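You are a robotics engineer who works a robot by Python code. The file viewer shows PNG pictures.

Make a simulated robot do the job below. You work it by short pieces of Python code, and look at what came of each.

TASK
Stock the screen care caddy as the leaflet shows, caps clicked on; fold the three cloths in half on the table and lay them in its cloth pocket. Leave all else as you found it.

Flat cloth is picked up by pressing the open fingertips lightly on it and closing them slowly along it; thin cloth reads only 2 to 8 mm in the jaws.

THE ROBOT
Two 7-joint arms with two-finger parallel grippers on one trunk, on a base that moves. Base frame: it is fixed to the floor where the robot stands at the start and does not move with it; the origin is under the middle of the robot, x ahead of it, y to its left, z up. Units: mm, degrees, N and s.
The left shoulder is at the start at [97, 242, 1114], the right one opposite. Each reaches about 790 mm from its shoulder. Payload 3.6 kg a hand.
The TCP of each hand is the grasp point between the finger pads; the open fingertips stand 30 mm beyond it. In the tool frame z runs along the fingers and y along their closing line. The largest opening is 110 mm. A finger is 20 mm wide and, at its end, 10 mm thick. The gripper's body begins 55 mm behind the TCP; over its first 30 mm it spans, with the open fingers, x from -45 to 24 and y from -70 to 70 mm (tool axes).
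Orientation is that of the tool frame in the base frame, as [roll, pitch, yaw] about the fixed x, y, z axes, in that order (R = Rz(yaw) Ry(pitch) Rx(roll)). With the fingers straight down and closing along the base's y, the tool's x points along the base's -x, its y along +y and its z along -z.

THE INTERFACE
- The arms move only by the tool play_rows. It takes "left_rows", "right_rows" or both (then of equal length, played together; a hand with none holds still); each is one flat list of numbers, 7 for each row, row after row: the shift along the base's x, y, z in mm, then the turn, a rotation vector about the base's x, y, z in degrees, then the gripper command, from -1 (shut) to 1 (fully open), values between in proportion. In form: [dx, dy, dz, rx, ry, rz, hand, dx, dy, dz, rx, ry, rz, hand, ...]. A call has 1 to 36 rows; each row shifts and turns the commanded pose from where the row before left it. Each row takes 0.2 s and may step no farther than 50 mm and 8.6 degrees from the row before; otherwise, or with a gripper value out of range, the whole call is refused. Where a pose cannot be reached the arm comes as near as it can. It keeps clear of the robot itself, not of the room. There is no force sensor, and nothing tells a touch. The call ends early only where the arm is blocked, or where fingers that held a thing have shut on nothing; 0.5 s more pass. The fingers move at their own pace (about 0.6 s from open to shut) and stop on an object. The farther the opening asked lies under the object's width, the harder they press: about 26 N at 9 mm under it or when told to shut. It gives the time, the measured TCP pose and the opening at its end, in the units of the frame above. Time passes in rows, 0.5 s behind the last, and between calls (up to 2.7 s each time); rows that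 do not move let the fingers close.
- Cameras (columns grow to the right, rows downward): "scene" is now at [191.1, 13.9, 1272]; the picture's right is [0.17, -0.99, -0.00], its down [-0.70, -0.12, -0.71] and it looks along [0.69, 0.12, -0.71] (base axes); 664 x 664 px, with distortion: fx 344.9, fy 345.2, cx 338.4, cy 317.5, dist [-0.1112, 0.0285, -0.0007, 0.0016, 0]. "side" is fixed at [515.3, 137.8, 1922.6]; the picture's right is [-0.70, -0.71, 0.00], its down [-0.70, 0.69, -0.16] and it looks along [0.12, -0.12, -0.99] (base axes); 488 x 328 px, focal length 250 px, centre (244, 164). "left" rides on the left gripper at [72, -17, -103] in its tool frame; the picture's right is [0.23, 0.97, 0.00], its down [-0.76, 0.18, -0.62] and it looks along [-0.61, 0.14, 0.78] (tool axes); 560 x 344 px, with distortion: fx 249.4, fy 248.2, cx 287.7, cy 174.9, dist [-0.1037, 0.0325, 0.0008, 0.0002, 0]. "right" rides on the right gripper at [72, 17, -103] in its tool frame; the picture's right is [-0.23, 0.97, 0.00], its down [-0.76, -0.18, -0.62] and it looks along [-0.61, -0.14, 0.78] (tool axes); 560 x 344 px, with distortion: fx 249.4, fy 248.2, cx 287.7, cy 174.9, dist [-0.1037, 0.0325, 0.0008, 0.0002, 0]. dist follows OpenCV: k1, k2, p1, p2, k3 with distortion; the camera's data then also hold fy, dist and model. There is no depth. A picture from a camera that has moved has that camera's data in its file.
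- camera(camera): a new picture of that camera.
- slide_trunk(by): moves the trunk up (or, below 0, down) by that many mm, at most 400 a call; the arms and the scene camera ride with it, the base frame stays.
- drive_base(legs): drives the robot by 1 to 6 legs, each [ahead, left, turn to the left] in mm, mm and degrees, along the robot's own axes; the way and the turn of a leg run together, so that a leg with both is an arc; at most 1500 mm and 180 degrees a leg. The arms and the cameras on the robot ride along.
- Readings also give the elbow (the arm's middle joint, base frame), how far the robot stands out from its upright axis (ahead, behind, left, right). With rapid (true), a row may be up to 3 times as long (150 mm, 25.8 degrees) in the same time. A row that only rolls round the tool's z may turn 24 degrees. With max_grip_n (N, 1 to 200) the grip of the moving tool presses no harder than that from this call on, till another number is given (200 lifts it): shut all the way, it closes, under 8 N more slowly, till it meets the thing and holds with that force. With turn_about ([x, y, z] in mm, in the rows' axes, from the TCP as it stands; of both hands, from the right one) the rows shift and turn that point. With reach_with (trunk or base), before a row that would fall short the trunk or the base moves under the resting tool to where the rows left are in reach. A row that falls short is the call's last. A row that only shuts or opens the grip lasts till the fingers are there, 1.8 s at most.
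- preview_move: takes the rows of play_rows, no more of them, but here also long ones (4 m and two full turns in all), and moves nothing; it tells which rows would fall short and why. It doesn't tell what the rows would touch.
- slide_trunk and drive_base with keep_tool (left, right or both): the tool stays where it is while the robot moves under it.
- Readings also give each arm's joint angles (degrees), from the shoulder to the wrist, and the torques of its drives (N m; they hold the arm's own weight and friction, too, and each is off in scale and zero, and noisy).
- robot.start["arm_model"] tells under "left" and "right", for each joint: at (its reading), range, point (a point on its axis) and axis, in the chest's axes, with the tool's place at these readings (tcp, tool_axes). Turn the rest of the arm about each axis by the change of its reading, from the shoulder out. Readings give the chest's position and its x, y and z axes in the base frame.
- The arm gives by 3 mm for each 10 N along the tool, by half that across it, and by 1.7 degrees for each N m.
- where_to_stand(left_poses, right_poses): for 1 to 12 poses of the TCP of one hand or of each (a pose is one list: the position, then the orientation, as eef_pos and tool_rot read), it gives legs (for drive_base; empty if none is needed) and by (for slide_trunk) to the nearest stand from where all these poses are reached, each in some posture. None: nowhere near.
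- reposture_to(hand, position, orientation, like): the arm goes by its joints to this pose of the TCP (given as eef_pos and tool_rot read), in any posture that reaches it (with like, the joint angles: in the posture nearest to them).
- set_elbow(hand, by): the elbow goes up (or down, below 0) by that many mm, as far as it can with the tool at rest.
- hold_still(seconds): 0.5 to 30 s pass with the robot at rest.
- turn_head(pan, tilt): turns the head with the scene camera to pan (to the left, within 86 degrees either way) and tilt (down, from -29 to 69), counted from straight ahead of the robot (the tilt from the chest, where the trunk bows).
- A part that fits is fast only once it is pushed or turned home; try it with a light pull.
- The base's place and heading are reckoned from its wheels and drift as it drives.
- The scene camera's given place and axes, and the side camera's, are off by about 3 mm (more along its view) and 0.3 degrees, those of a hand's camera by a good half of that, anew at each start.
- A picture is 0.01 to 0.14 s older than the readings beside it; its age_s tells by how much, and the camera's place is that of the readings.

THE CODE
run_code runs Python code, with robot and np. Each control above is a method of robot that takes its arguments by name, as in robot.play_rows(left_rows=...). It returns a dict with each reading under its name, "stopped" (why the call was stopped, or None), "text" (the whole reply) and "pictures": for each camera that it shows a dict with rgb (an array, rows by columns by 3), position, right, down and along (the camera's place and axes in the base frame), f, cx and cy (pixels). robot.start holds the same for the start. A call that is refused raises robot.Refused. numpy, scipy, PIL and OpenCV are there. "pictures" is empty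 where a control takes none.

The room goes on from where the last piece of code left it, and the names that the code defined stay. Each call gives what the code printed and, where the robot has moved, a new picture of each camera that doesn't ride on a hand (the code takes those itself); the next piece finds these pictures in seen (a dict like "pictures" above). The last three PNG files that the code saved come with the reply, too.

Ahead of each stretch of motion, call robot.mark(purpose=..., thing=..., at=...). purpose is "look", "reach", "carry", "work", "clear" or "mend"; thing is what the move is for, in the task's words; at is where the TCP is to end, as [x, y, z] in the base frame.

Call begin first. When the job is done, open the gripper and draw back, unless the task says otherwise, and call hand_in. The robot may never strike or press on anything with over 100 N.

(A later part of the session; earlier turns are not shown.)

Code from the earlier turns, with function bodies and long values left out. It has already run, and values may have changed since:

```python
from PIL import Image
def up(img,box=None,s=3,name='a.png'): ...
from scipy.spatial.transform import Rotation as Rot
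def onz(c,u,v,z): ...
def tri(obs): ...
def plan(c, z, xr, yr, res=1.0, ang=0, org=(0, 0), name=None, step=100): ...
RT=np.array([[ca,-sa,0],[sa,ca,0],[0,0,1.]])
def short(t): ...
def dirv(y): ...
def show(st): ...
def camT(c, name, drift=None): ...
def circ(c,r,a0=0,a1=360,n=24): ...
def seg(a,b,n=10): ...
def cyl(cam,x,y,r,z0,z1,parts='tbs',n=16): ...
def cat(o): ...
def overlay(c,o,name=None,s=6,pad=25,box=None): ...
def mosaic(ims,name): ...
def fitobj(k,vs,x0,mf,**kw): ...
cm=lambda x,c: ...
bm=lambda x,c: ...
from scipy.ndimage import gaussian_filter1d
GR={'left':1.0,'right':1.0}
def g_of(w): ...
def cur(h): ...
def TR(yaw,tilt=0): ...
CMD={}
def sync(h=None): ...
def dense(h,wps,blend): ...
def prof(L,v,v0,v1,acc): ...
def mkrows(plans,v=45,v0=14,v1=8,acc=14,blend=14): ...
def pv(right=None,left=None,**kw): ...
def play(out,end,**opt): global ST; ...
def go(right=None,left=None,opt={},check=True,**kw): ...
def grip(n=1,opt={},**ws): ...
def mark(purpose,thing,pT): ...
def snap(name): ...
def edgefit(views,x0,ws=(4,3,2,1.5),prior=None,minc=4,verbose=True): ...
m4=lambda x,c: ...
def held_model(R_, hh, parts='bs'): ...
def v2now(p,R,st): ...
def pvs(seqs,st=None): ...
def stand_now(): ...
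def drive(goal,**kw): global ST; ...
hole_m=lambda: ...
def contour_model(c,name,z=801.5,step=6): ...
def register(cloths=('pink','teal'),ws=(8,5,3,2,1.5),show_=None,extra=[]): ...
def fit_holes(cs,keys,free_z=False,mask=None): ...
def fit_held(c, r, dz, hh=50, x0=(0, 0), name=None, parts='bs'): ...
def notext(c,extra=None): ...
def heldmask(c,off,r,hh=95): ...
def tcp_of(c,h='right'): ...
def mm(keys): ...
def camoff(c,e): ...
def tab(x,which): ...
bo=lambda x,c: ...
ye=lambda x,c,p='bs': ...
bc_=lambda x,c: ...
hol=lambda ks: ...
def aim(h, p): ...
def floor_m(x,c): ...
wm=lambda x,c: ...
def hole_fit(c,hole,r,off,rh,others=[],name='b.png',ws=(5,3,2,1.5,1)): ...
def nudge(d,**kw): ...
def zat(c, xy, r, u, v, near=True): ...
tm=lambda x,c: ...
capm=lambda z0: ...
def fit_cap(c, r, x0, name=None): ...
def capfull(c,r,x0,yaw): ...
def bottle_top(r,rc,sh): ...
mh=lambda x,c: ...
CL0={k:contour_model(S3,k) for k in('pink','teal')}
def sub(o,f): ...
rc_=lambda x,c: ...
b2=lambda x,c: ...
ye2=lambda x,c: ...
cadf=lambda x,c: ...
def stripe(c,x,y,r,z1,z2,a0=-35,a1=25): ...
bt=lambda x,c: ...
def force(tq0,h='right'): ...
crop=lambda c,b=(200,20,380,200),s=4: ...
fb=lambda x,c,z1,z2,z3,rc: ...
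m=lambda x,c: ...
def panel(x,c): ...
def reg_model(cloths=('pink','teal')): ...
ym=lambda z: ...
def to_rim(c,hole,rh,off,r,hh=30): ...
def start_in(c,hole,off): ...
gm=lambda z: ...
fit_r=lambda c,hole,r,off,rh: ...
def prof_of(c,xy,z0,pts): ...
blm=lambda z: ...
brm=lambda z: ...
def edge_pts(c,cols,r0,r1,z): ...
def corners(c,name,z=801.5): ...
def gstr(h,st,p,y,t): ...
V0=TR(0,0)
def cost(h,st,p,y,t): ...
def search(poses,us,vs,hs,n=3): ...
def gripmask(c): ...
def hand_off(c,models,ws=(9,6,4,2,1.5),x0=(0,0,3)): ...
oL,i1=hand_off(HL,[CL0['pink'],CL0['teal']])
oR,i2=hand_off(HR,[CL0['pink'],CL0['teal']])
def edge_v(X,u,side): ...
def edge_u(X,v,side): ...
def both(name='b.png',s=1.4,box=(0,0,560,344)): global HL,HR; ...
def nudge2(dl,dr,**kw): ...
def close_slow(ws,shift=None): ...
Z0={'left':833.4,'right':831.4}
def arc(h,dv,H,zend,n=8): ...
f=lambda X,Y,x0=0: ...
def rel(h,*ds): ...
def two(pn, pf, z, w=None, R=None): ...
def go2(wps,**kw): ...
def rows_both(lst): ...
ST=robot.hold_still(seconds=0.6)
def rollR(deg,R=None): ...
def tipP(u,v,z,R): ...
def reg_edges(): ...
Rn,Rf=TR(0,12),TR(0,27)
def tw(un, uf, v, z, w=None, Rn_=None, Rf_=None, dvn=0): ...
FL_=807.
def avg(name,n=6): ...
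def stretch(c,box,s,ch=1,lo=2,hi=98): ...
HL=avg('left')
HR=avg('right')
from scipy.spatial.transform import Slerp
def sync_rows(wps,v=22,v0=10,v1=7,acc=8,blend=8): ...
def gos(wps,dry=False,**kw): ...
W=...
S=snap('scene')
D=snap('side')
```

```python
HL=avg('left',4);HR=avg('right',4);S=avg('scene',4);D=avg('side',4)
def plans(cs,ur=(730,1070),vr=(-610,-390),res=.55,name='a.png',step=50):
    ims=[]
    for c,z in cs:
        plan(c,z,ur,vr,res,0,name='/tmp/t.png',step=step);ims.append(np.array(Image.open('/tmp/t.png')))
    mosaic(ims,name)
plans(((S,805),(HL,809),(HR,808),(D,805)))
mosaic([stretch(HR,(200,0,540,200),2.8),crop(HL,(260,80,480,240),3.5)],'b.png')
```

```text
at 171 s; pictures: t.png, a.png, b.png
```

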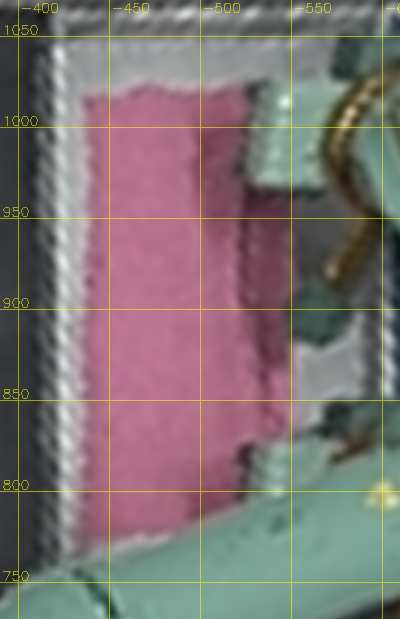

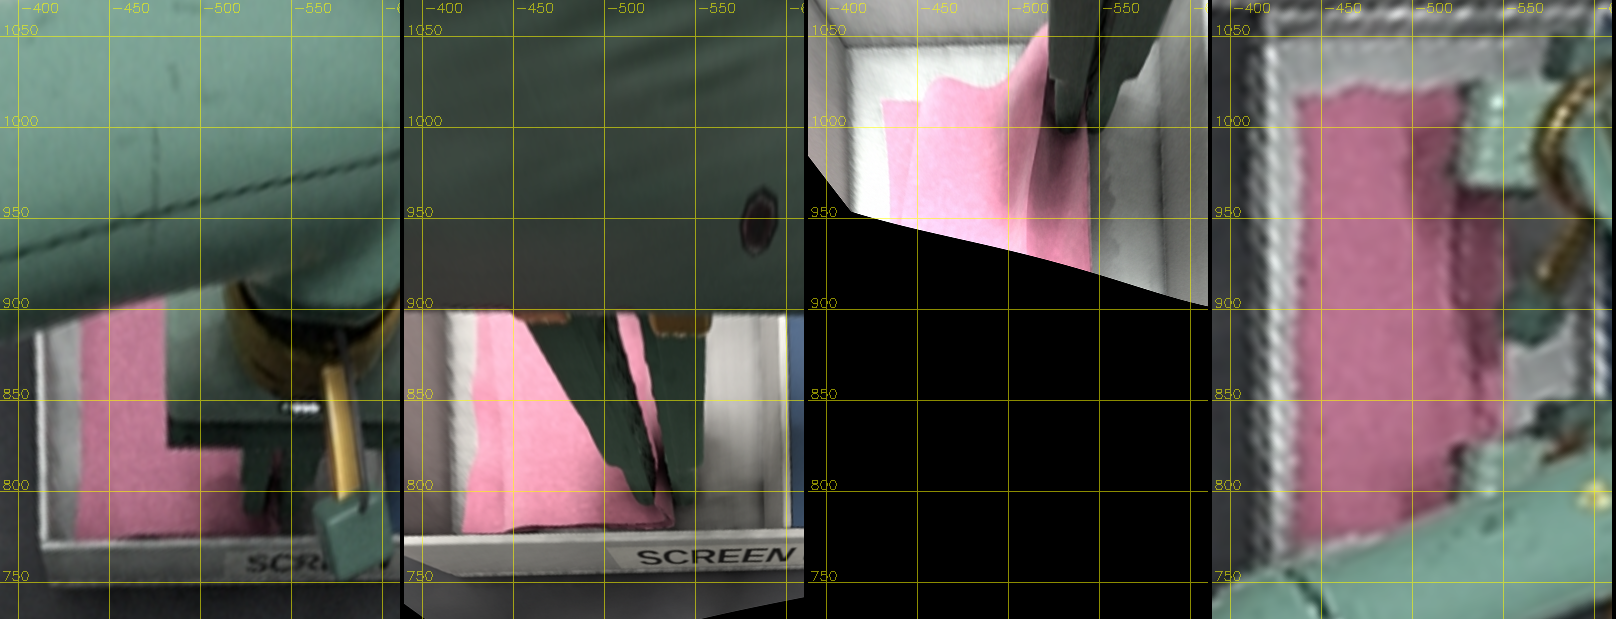

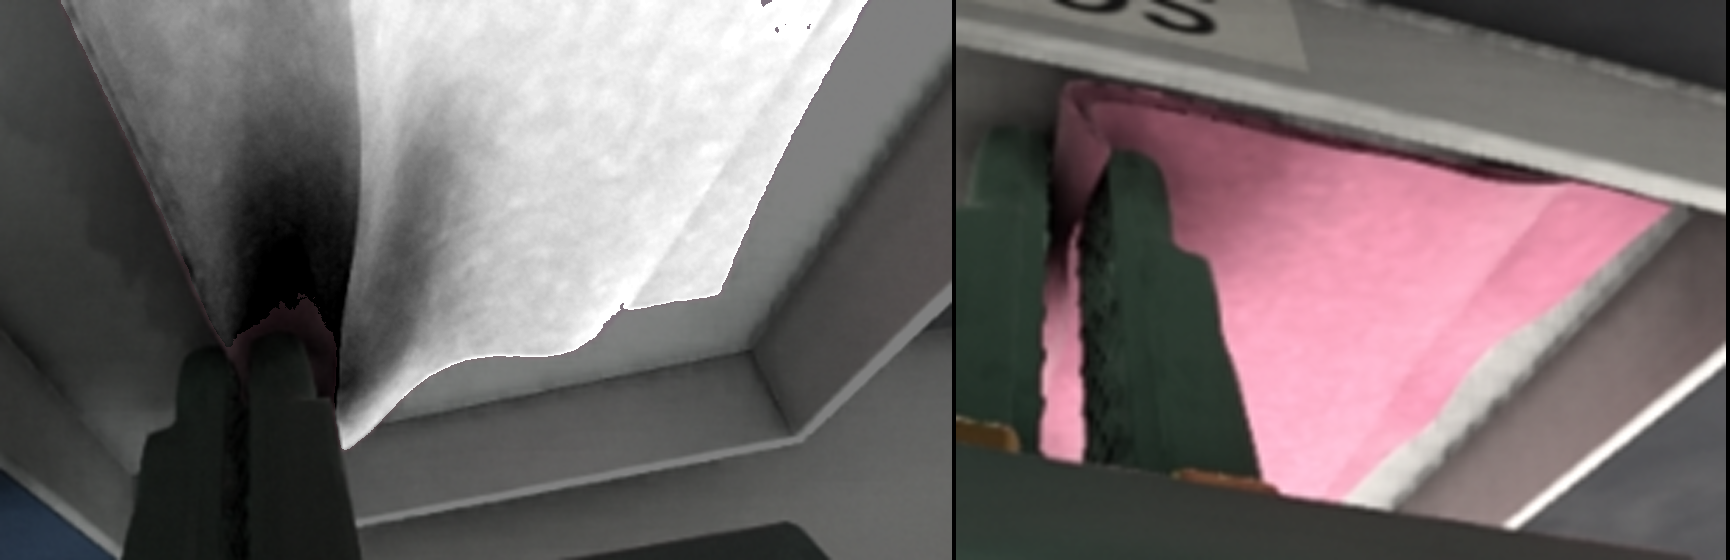

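```python
mark('clear','pink cloth',CMD['right'][0]+[-35,10,110])
rows_both([((0,-3,0),14),((0,-3,2),26),((-1,-1,6),34),((-3,0,16),36),((-7,3,26),36),((-10,6,30),36),((-9,5,20),36),((-5,3,10),36)])
both('b.png');S=snap('scene');D=snap('side');plans(((S,805),(HL,809),(HR,808),(D,805)))
```

```text
left 8 rows; at [ 756.09 -528.38  956.5 ] err [ 0.32 -0.38  0.16] rot err [-0.   -0.2  -0.17] w 34.3 q [ 108.   -4.  -91.   85.  116. -103.  107.] elb [ 607. -259. 1145.]
right 8 rows; at [ 951.54 -528.68  951.3 ] err [ 1.16 -0.68 -0.43] rot err [-0.09  0.1   0.08] w 37.1 q [ 117.   24. -112.   80. -124.   81. -128.] elb [ 729. -778. 1178.]
at 173 s; pictures: scene, side, b.png, t.png, a.png
```

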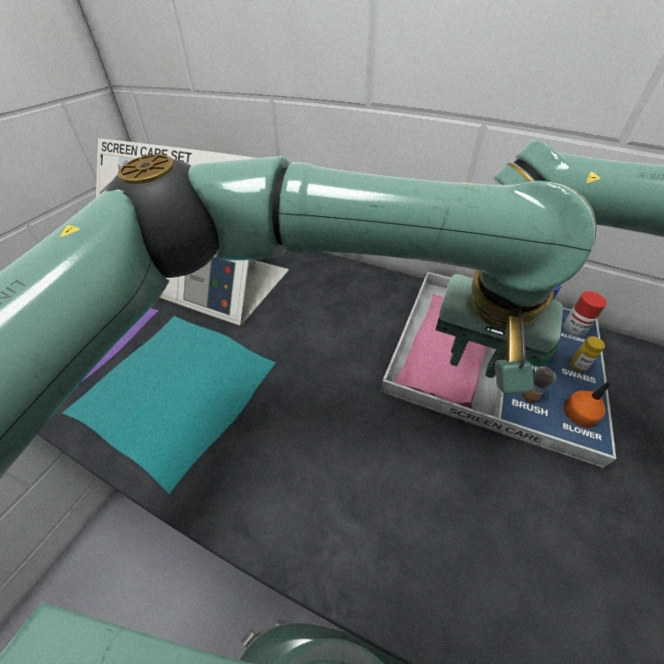

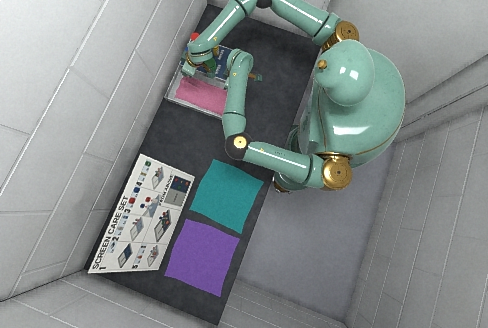

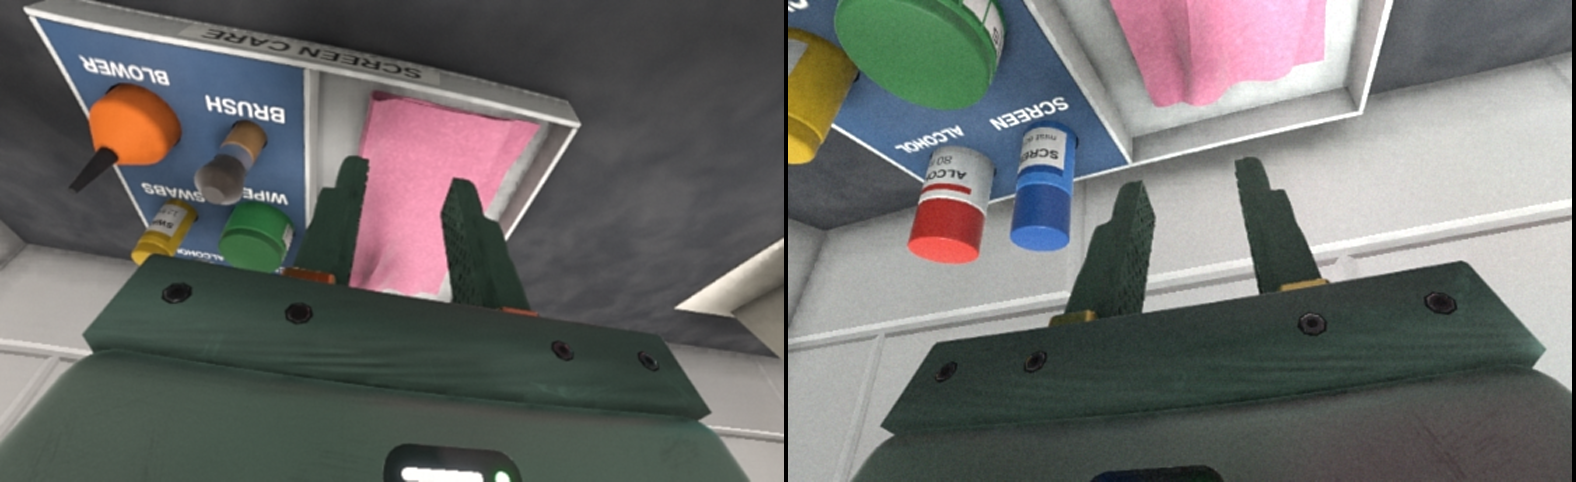

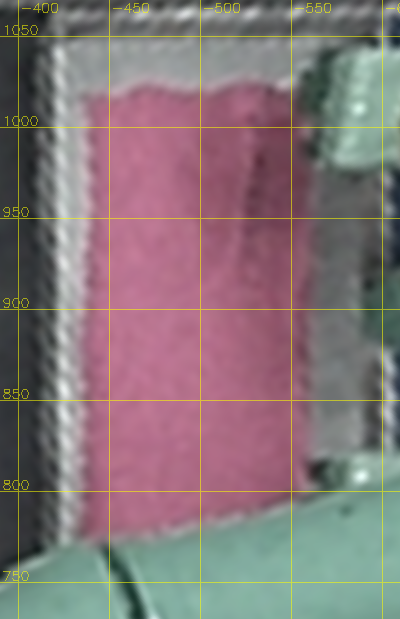

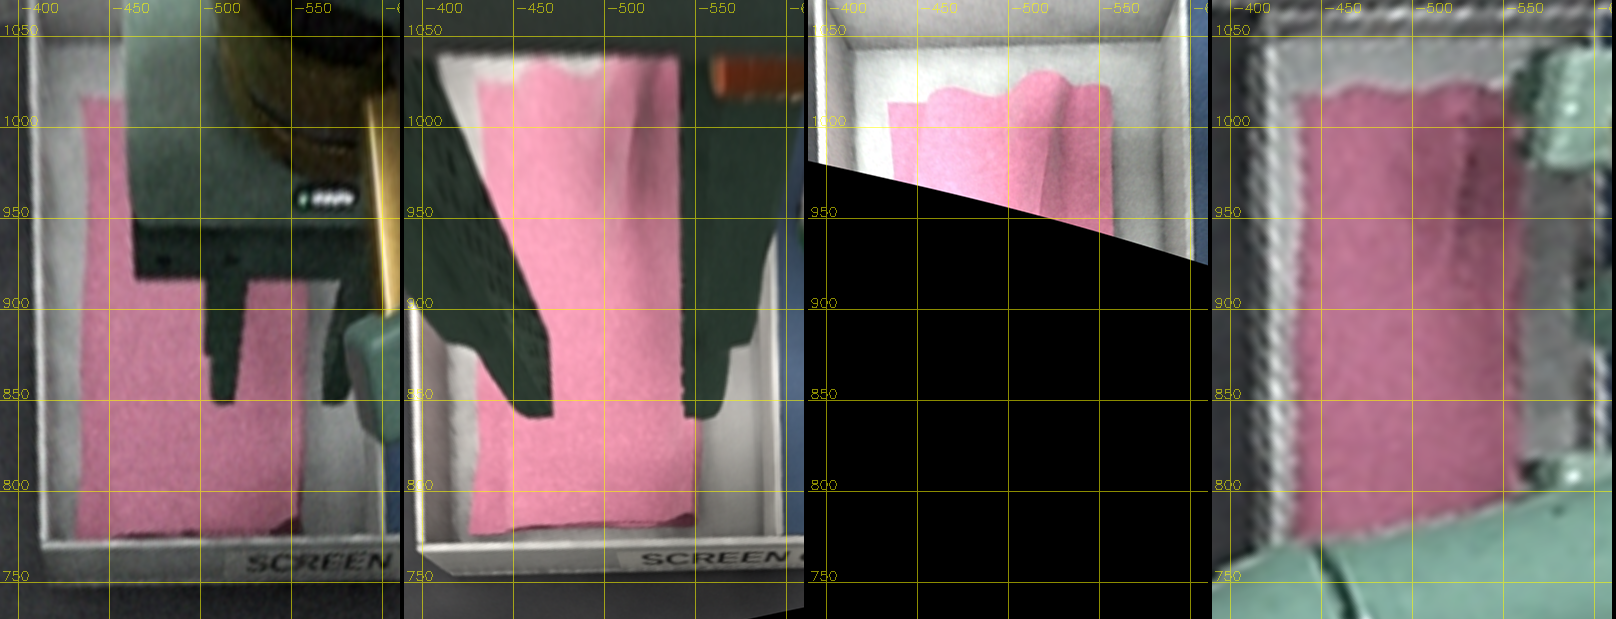

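```python
def pose_set(vc,un=507,uf=712,near='left',far='right'):
    o=[]
    for dv,z in((0,831),(0,955),(-145,838),(-155,831),(-100,990)):
        o+=[(near,(un,vc+dv,z),0,0),(far,(uf,vc+dv,z),0,0)]
    return o
for vs in (-200,-240,-280,-320,-360):
    r=search(pose_set(-100),range(150,270,15),[vs],range(0,50,3),2);print('teal',r)
for vs in (-50,-90,-130,-170,-210):
    r=search(pose_set(181),range(150,270,15),[vs],range(0,70,3),2);print('purple',r)
for h,p,y,t in pose_set(-453,517,718)[:4]: print(gstr(h,(162,-475,17),p,y,t))
```

```text
teal [(10.3, 150.0, -200.0, 6.0), (7.1, 165.0, -200.0, 6.0)]
teal [(10.8, 150.0, -240.0, 12.0), (10.3, 165.0, -240.0, 12.0)]
teal [(11.5, 165.0, -280.0, 18.0), (11.2, 150.0, -280.0, 18.0)]
teal [(13.9, 165.0, -320.0, 21.0), (12.6, 180.0, -320.0, 24.0)]
teal [(16.6, 180.0, -360.0, 27.0), (15.6, 195.0, -360.0, 27.0)]
purple [(-7.7, 150.0, -50.0, 42.0), (-9.2, 165.0, -50.0, 45.0)]
purple [(-1.3, 150.0, -90.0, 42.0), (-2.9, 165.0, -90.0, 45.0)]
purple [(5.2, 150.0, -130.0, 42.0), (4.2, 180.0, -130.0, 45.0)]
purple [(10.8, 195.0, -170.0, 45.0), (10.7, 180.0, -170.0, 45.0)]
purple [(17.9, 255.0, -210.0, 51.0), (17.9, 240.0, -210.0, 48.0)]
l d419 ab-8 bend82 E(490,-168)
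r d462 ab25 bend81 E(631,-725)
l d410 ab-8 bend93 E(493,-165)
r d453 ab26 bend93 E(634,-729)
at 173 s; pictures: none, as the robot has not moved
```

```python
for vs in (-340,-380,-420,-460):
    r=search(pose_set(-100),range(150,250,15),[vs],range(15,60,3),3);print('teal',r)
for vs in (-190,-230,-270):
    r=search(pose_set(181),range(150,250,15),[vs],range(30,75,3),3);print('purple',r)
def seqs(vc,un=507,uf=712):
    L=[];R=[]
    for dv,z in((0,920),(0,830),(0,955),(-145,838),(-155,830),(-100,990)):
        L.append(((un,vc+dv,z),V0));R.append(((uf,vc+dv,z),V0))
    return {'left':L,'right':R}
for st in[(180,-360,27),(200,-380,30),(210,-420,36),(180,-320,24)]: print('teal',st,pvs(seqs(-100),st))
for st in[(195,-170,45),(225,-210,48),(225,-250,54)]: print('purple',st,pvs(seqs(181),st))
print({k:v for k,v in ST.items() if 'stand' in k or 'out' in k})
print([ (j['range']) for j in robot.start['arm_model']['left']['joints']] if 'joints' in robot.start['arm_model']['left'] else robot.start['arm_model']['left'])
```

```text
teal [(16.1, 180.0, -340.0, 24.0), (14.1, 165.0, -340.0, 24.0), (13.5, 195.0, -340.0, 27.0)]
teal [(17.6, 195.0, -380.0, 30.0), (16.7, 180.0, -380.0, 30.0), (15.3, 210.0, -380.0, 30.0)]
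teal [(17.9, 240.0, -420.0, 39.0), (17.9, 225.0, -420.0, 36.0), (17.8, 210.0, -420.0, 36.0)]
teal [(17.9, 240.0, -460.0, 45.0), (17.9, 240.0, -460.0, 42.0), (17.8, 225.0, -460.0, 42.0)]
purple [(15.3, 195.0, -190.0, 45.0), (14.6, 225.0, -190.0, 48.0), (13.5, 210.0, -190.0, 45.0)]
purple [(17.9, 240.0, -230.0, 51.0), (17.2, 225.0, -230.0, 51.0), (16.3, 240.0, -230.0, 48.0)]
purple [(16.6, 240.0, -270.0, 57.0), (14.3, 225.0, -270.0, 57.0), (12.8, 240.0, -270.0, 60.0)]
teal (180, -360, 27) ok
teal (200, -380, 30) ok
teal (210, -420, 36) ok
teal (180, -320, 24) ok
purple (195, -170, 45) ok
purple (225, -210, 48) ok
purple (225, -250, 54) ok
{"left joints allow a turn about the tool's z of": [300.0, -110.0], "right joints allow a turn about the tool's z of": [320.0, -50.0], 'stands out': [700.0, 320.0, 300.0, 420.0]}
{'at': [119.16, 38.26, -89.66, 98.4, 146.06, -121.89, 103.15], 'range': [[-66.0, 170.0], [-23.0, 147.0], [-147.0, 147.0], [2.0, 144.0], [-164.0, 164.0], [-164.0, 164.0], [-172.0, 172.0]], 'point': [[19.3, 173.7, 0.2], [19.3, 241.7, 0.2], [83.4, 299.7, 36.0], [248.8, 412.0, 128.6], [310.7, 346.6, 163.8], [395.2, 176.8, 212.4], [407.7, 176.9, 158.8]], 'axis': [[0.0, -1.0, 0.0], [-0.4877, 0.0, 0.873], [-0.6855, -0.6193, -0.3829], [0.4909, -0.0047, -0.8712], [-0.4318, 0.8672, -0.248], [-0.9345, 0.1964, 0.297], [-0.2261, -0.0023, 0.9741]], 'slides': [False, False, False, False, False, False, False], 'tcp': [438.2, 177.2, 27.3], 'tool_axes': [[-0.9741, 0.0007, -0.2261], [0.0001, 1.0, 0.0024], [0.2261, 0.0023, -0.9741]]}
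at 173 s; pictures: scene, side
```

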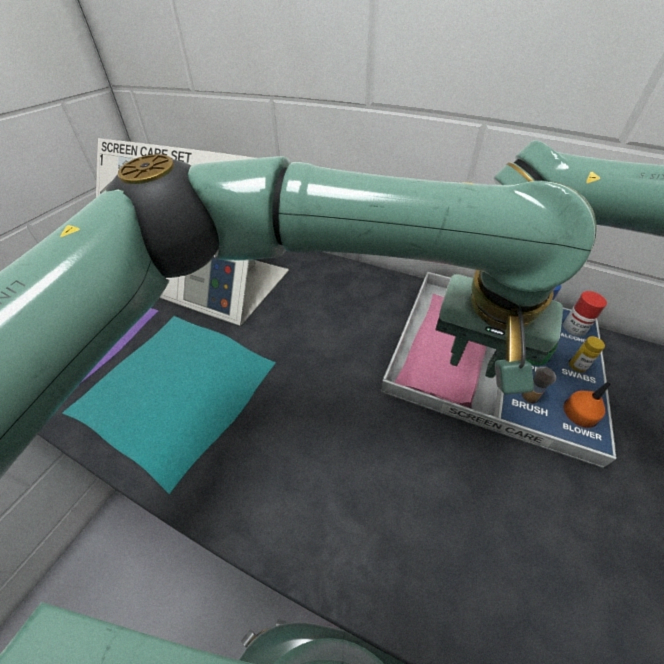

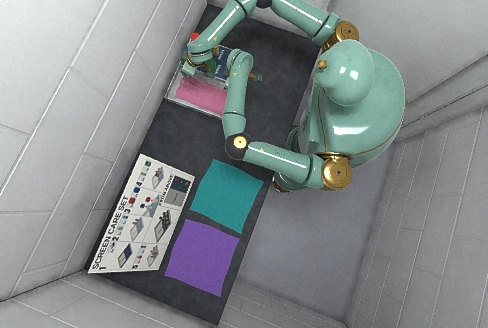

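```python
Tt=(205,-400,33)
X=CL0['teal'][0]
def cline(X,inset=23):
    vc=X[:,1].mean();un=edge_u(X,vc,-1)+inset;uf=edge_u(X,vc,1)-inset
    return [np.array([u,(edge_v(X,u,1)+edge_v(X,u,-1))/2]) for u in(un,uf)]
pn,pf=cline(X);print(pn,pf,[round(edge_v(X,u,1)-edge_v(X,u,-1),1) for u in(pn[0],pf[0])])
yw=np.degrees(np.arctan2(pf[1]-pn[1],pf[0]-pn[0]));print(yw)
Rt=TR(yw,0)
a=v2now((pn[0]+4,pn[1]+2,925),Rt,Tt);b=v2now((pf[0],pf[1],923),Rt,Tt);print(a[0],b[0])
print(pvs(seqs(-100),Tt))
mark('reach','teal cloth',(pf[0],pf[1],Z0['right']))
gos([((a[0],a[1],g_of(46)),(b[0],b[1],g_of(46)))],v=42,v0=16,v1=12,acc=14)
drive(Tt)
S=register(cloths=('teal',),show_='a.png')
both('b.png');show(ST)
```

```text
[510.67 -95.19] [ 718.08 -108.73] [np.float64(248.6), np.float64(246.0)]
-3.7334098490229035
[ 655.5  -350.28  925.  ] [ 844.37 -427.38  923.  ]
ok
left 7 rows; at [ 655.56 -350.41  924.7 ] err [ 0.06 -0.13 -0.3 ] rot err [-0.13 -0.06 -0.1 ] w 45.2 q [ 103.   30.  -90.  117.  125. -109.   85.] elb [ 536.  -86. 1117.]
right 7 rows; at [ 845.45 -428.46  923.3 ] err [ 1.08 -1.08  0.3 ] rot err [ 0.  -0.  -0.1] w 47.1 q [ 110.    8. -105.   67. -107.   97. -116.] elb [ 728. -690. 1152.]
leg [  3.87 160.42  17.83] stopped None stand [ 207.57 -401.65   32.44] R [ 724.39 -115.49  922.9 ] L [520.25 -97.96 924.8 ]
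  n 108 inl 91 med 0.22
drift step [-0.55  2.71  0.05] stand [ 208.17 -398.95   32.5 ]
t 177.4 stopped None
left T [520.56 -94.96 924.8 ] yaw -4.3 tilt 0.1 roll -0.1 w 45.2 q [ 103.   30.  -90.  117.  125. -109.   85.] elb [ 327.15  121.7  1117.  ]
right T [ 724.72 -112.3   922.9 ] yaw -4.3 tilt -0.0 roll 0.0 w 47.1 q [ 110.    8. -105.   67. -107.   97. -116.] elb [ 690.17 -397.85 1152.1 ]
base [ 206.   -398.31] 32.8 chest [ 273.76 -357.17 1119.  ] bow 12.4
at 177 s; pictures: scene, side, a.png, b.png
```

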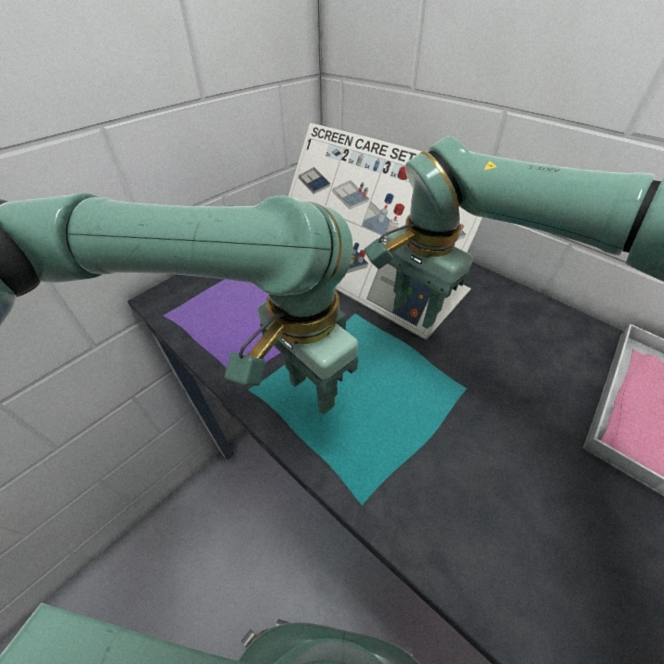

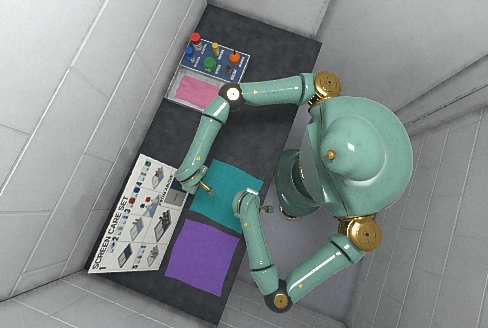

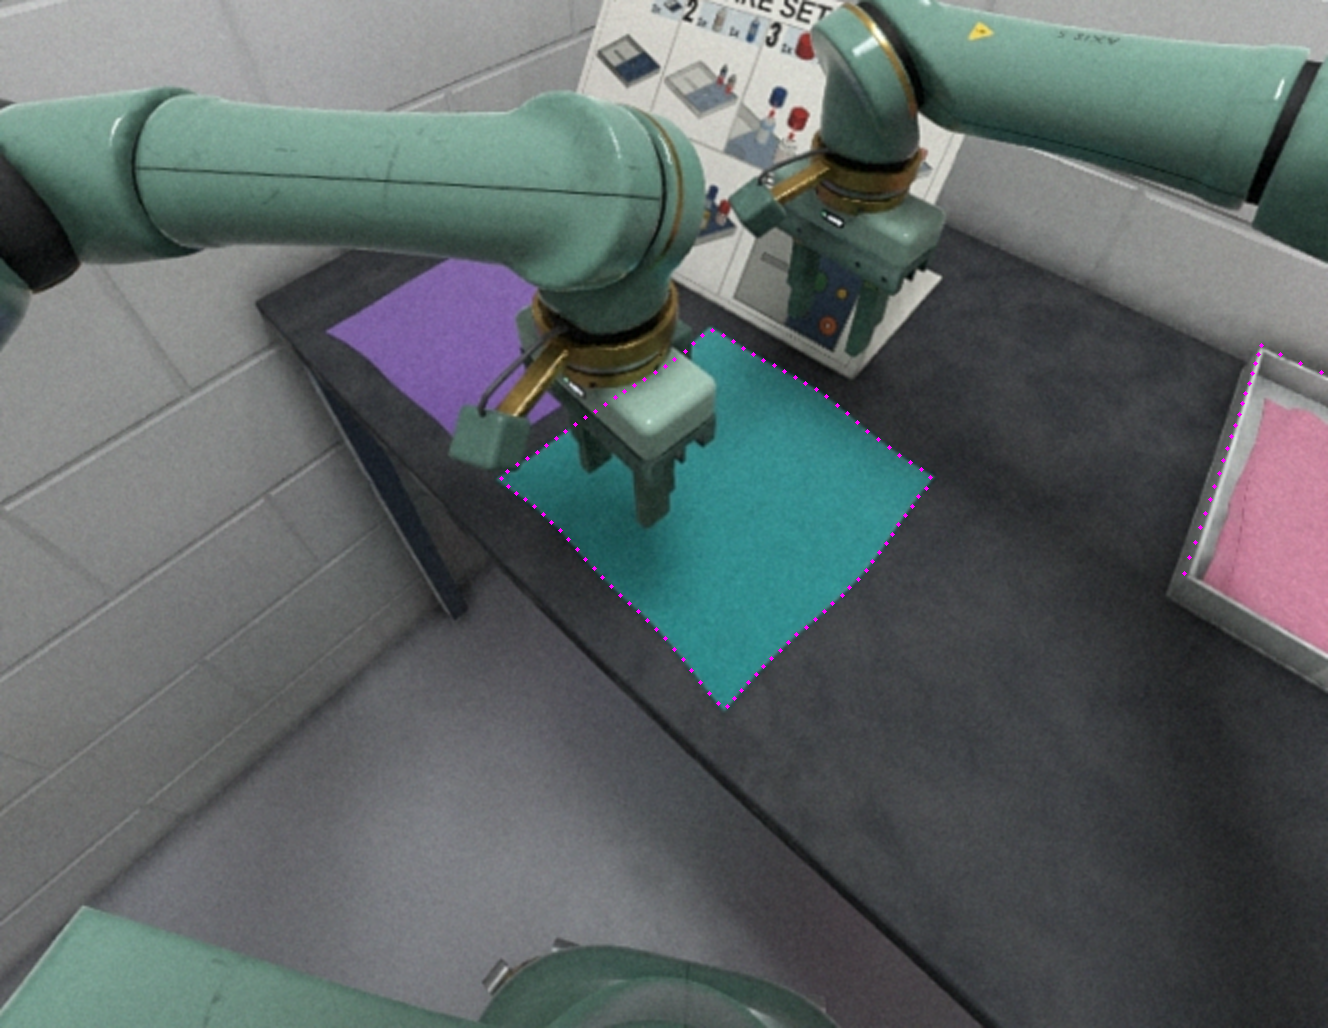

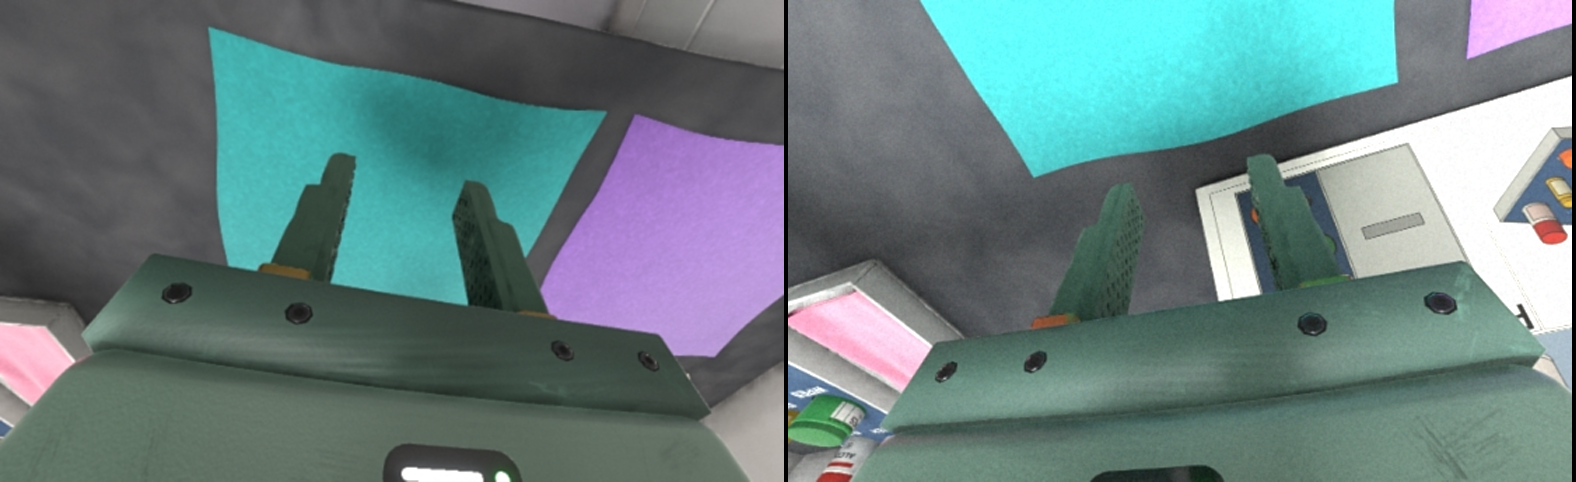

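```python
HL=avg('left',3);HR=avg('right',3)
xL,iL=hand_off(HL,[CL0['teal']]);xR,iR=hand_off(HR,[CL0['teal']]);print(xL,xR,Z0,oL,oR)
mosaic([iL,iR],'a.png')
plan(HL,801.5+xL[2],(460,640),(-250,60),0.35,0,name='b.png',step=50)
```

```text
n 57 inl 52 med 0.22
  n 34 inl 24 med 0.33
[5.39 5.28 1.41] [-0.42  0.18  4.  ] {'left': 833.4, 'right': 831.4} [5.89 2.19 2.39] [-0.77 -1.38  1.47]
at 177 s; pictures: a.png, b.png
```

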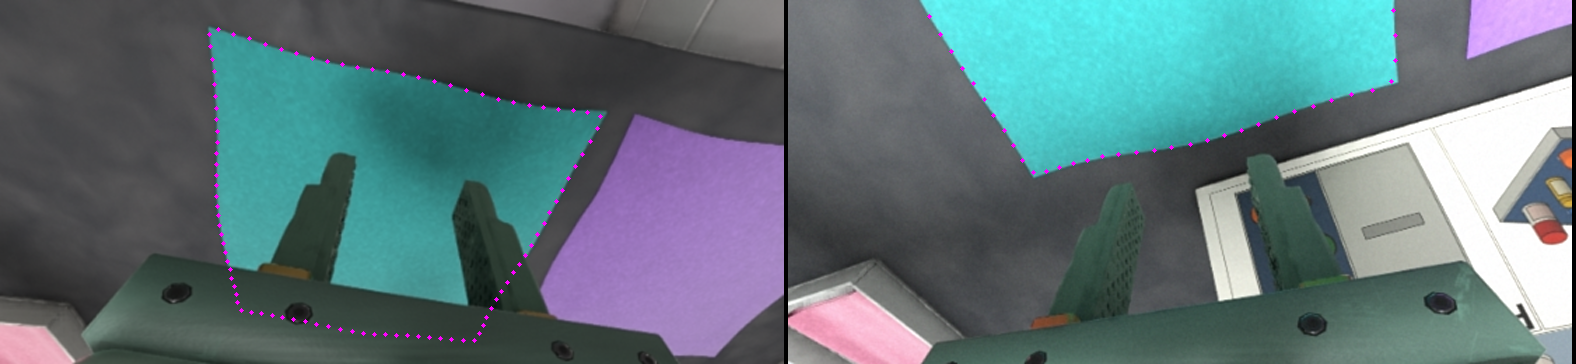

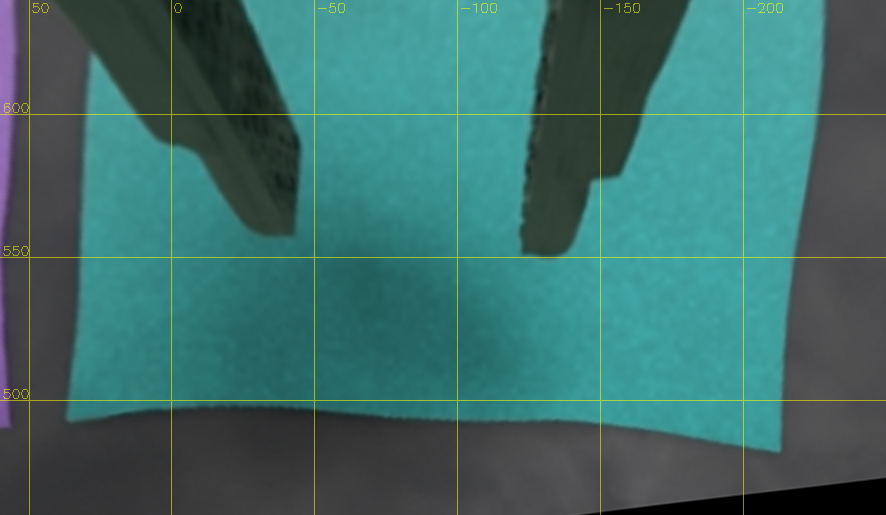

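```python
oL=xL.copy();oR=xR.copy()
Z0={'left':832.8,'right':832.8}
RR=(Rt,Rt)
pn2=pn+[1,0];pf2=pf+[-1,0]
gos([two(pn2,pf2,40,46,RR),two(pn2,pf2,-2.4,46,RR)],v=26,v0=12,v1=4,acc=9)
both('b.png',2.4,(130,20,460,220))
```

```text
left 6 rows; at [516.69 -89.97 833.9 ] err [-0.36 -0.07  3.5 ] rot err [ 0.39 -0.13 -0.19] w 45.4 q [  90.   31.  -94.  115.  108. -103.   81.] elb [ 320.  119. 1055.]
right 6 rows; at [ 715.98 -108.83  831.6 ] err [-0.68 -0.29  1.2 ] rot err [-0.01 -0.1   0.01] w 44.1 q [ 101.    6. -107.   64. -110.   88. -112.] elb [ 685. -386. 1097.]
at 179 s; pictures: scene, side, b.png
```

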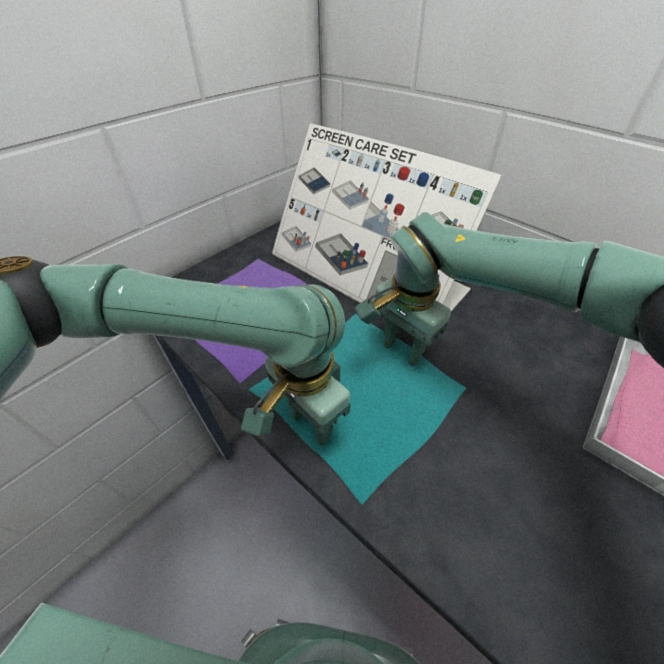

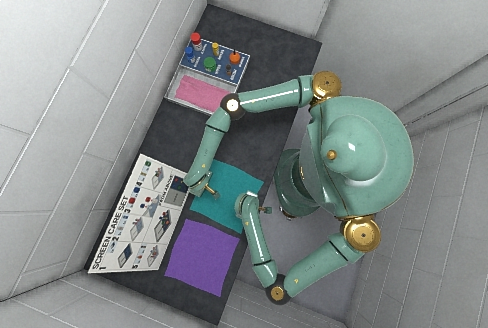

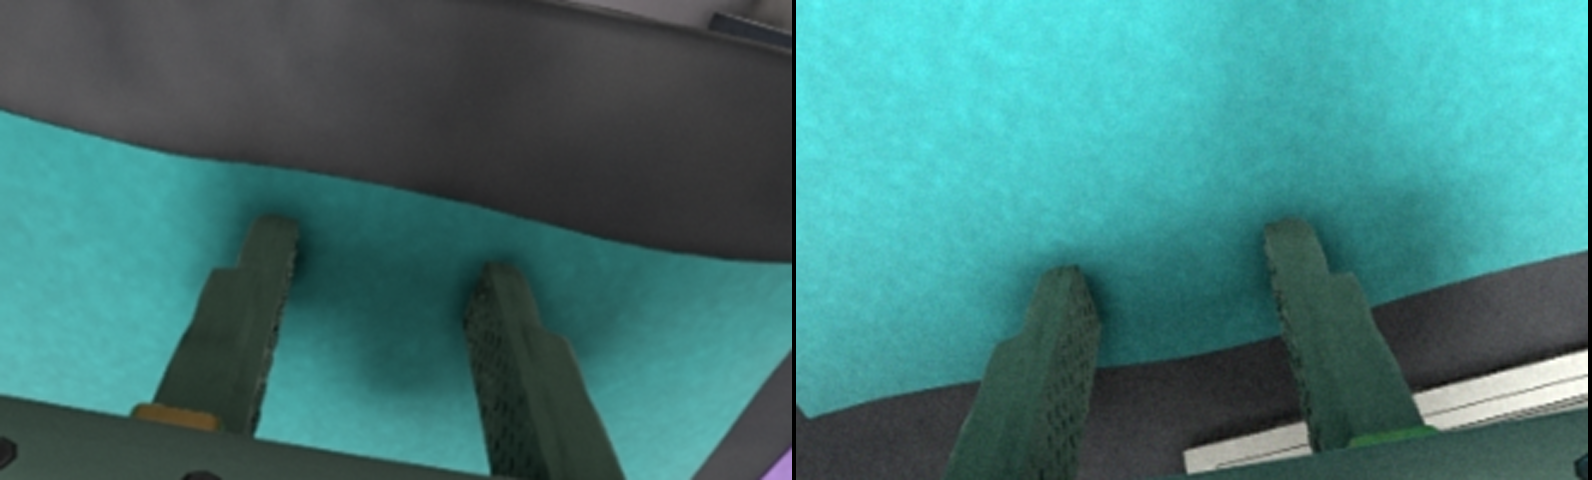

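```python
Z0={'left':834.0,'right':831.7}
def close2(ws,dl=(0,0,0),dr=(0,0,0)):
    out={};end={}
    for h,d in(('left',dl),('right',dr)):
        r=np.array([[0,0,0,0,0,0,g_of(w)] for w in ws],float);r[0,:3]=RT@np.array(d,float);out[h]=r;end[h]=(CMD[h][0]+d,CMD[h][1])
    return play(out,end)
mark('work','teal cloth',CMD['right'][0])
close2([42,36,30,24,18,12,6,0,0],dl=(0,0,1.1),dr=(0,0,-1.0))
both('b.png',2.4,(130,20,460,220));S=snap('scene');up(S,(230,290,490,520),4,'a.png')
```

```text
left 9 rows; at [516.96 -89.87 833.9 ] err [-0.1   0.04  2.4 ] rot err [ 0.   -0.   -0.09] w 2.5 q [  90.   31.  -94.  115.  108. -103.   81.] elb [ 320.  119. 1055.]
right 9 rows; at [ 716.22 -108.5   831.6 ] err [-0.44  0.04  2.2 ] rot err [-0.21 -0.09 -0.19] w 2.3 q [ 101.    6. -107.   63. -110.   88. -112.] elb [ 684. -386. 1098.]
at 182 s; pictures: scene, side, b.png, a.png
```

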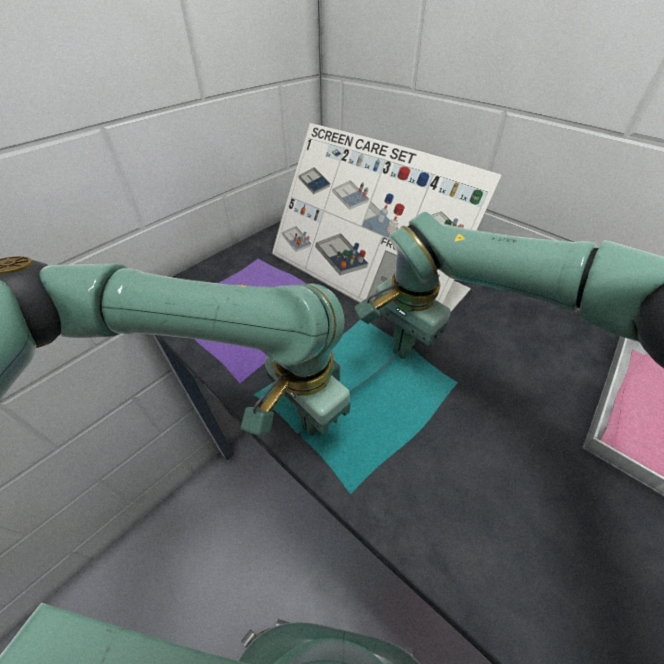

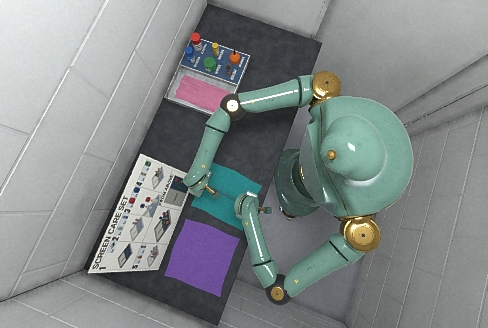

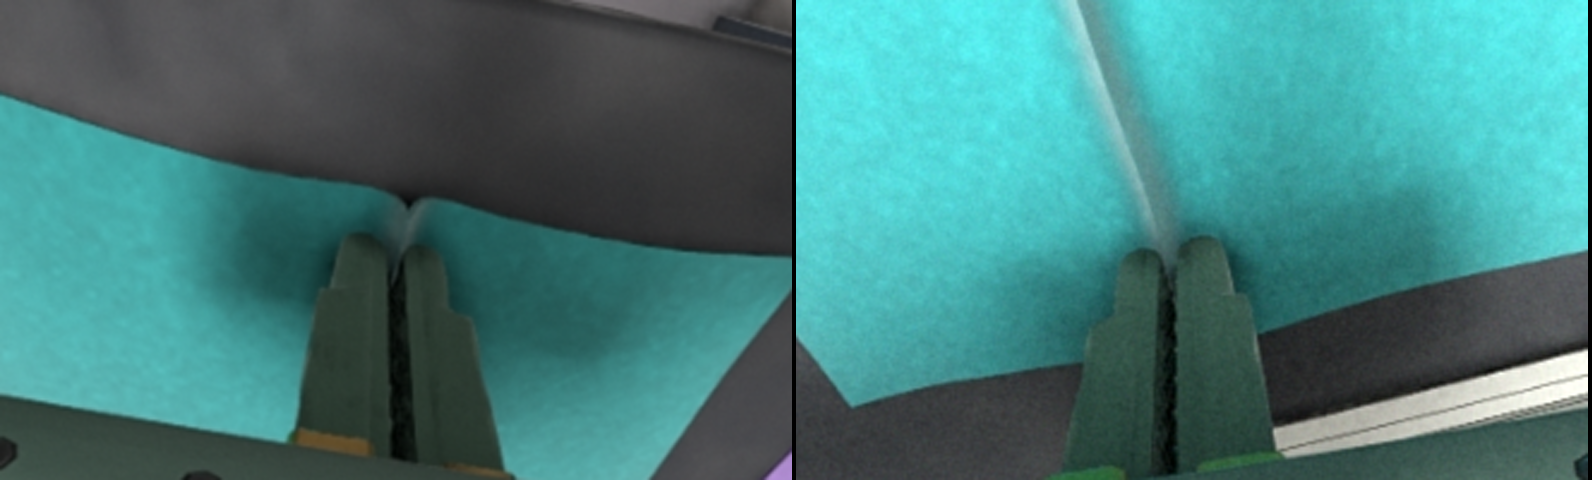

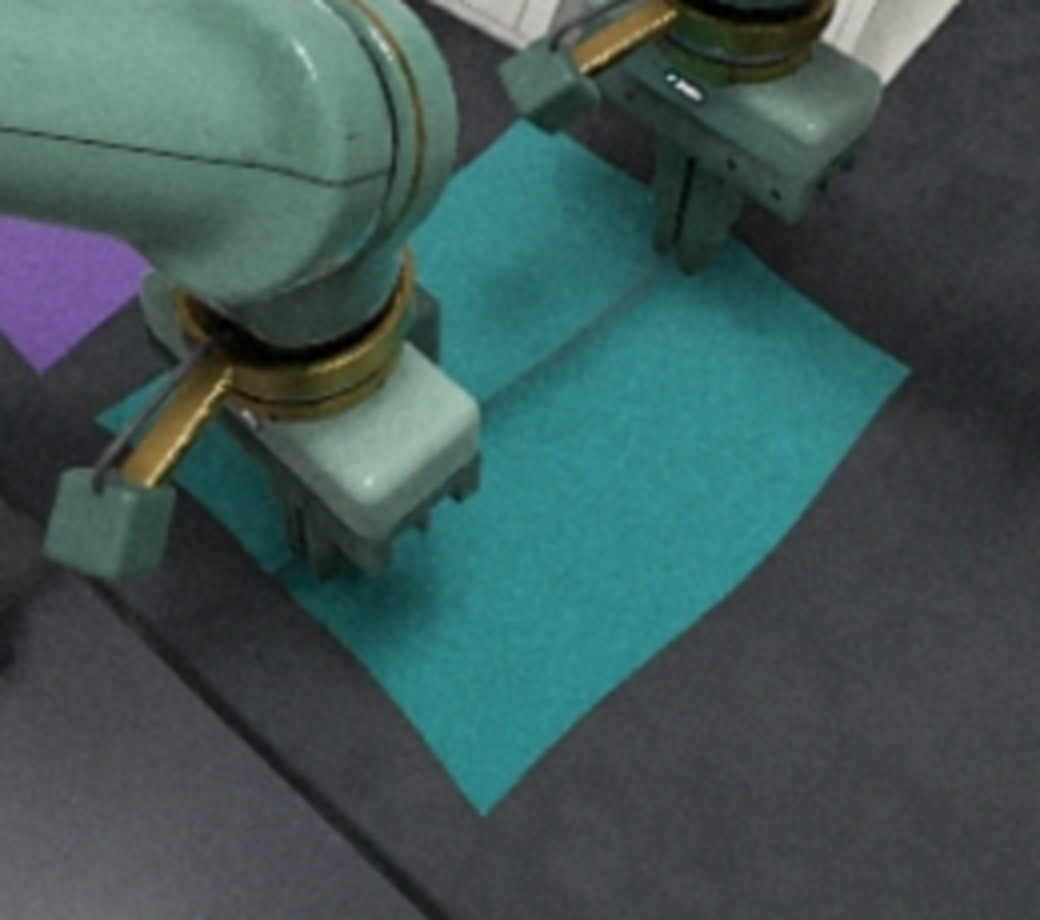

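```python
nv=dirv(yw+90)[:2]
def cl(dv,z,w=None): return two(pn2+nv*dv,pf2+nv*dv,z,w,RR)
mark('work','teal cloth',cl(0,112)[1][0])
gos([cl(0,112)],v=24,v0=8,v1=10,acc=8)
both('b.png',2.4,(130,0,460,200));S=snap('scene');up(S,(230,250,490,480),4,'a.png')
```

```text
left 7 rows; at [516.9  -89.73 946.3 ] err [-0.15  0.17  0.3 ] rot err [-0.2   0.01 -0.09] w 2.5 q [ 107.   32.  -90.  118.  129. -109.   85.] elb [ 322.  124. 1135.]
right 7 rows; at [ 716.5  -108.62  943.4 ] err [-0.16 -0.08 -0.3 ] rot err [-0.31 -0.08 -0.29] w 2.3 q [ 113.    7. -105.   67. -105.   99. -117.] elb [ 686. -394. 1166.]
at 186 s; pictures: scene, side, b.png, a.png
```

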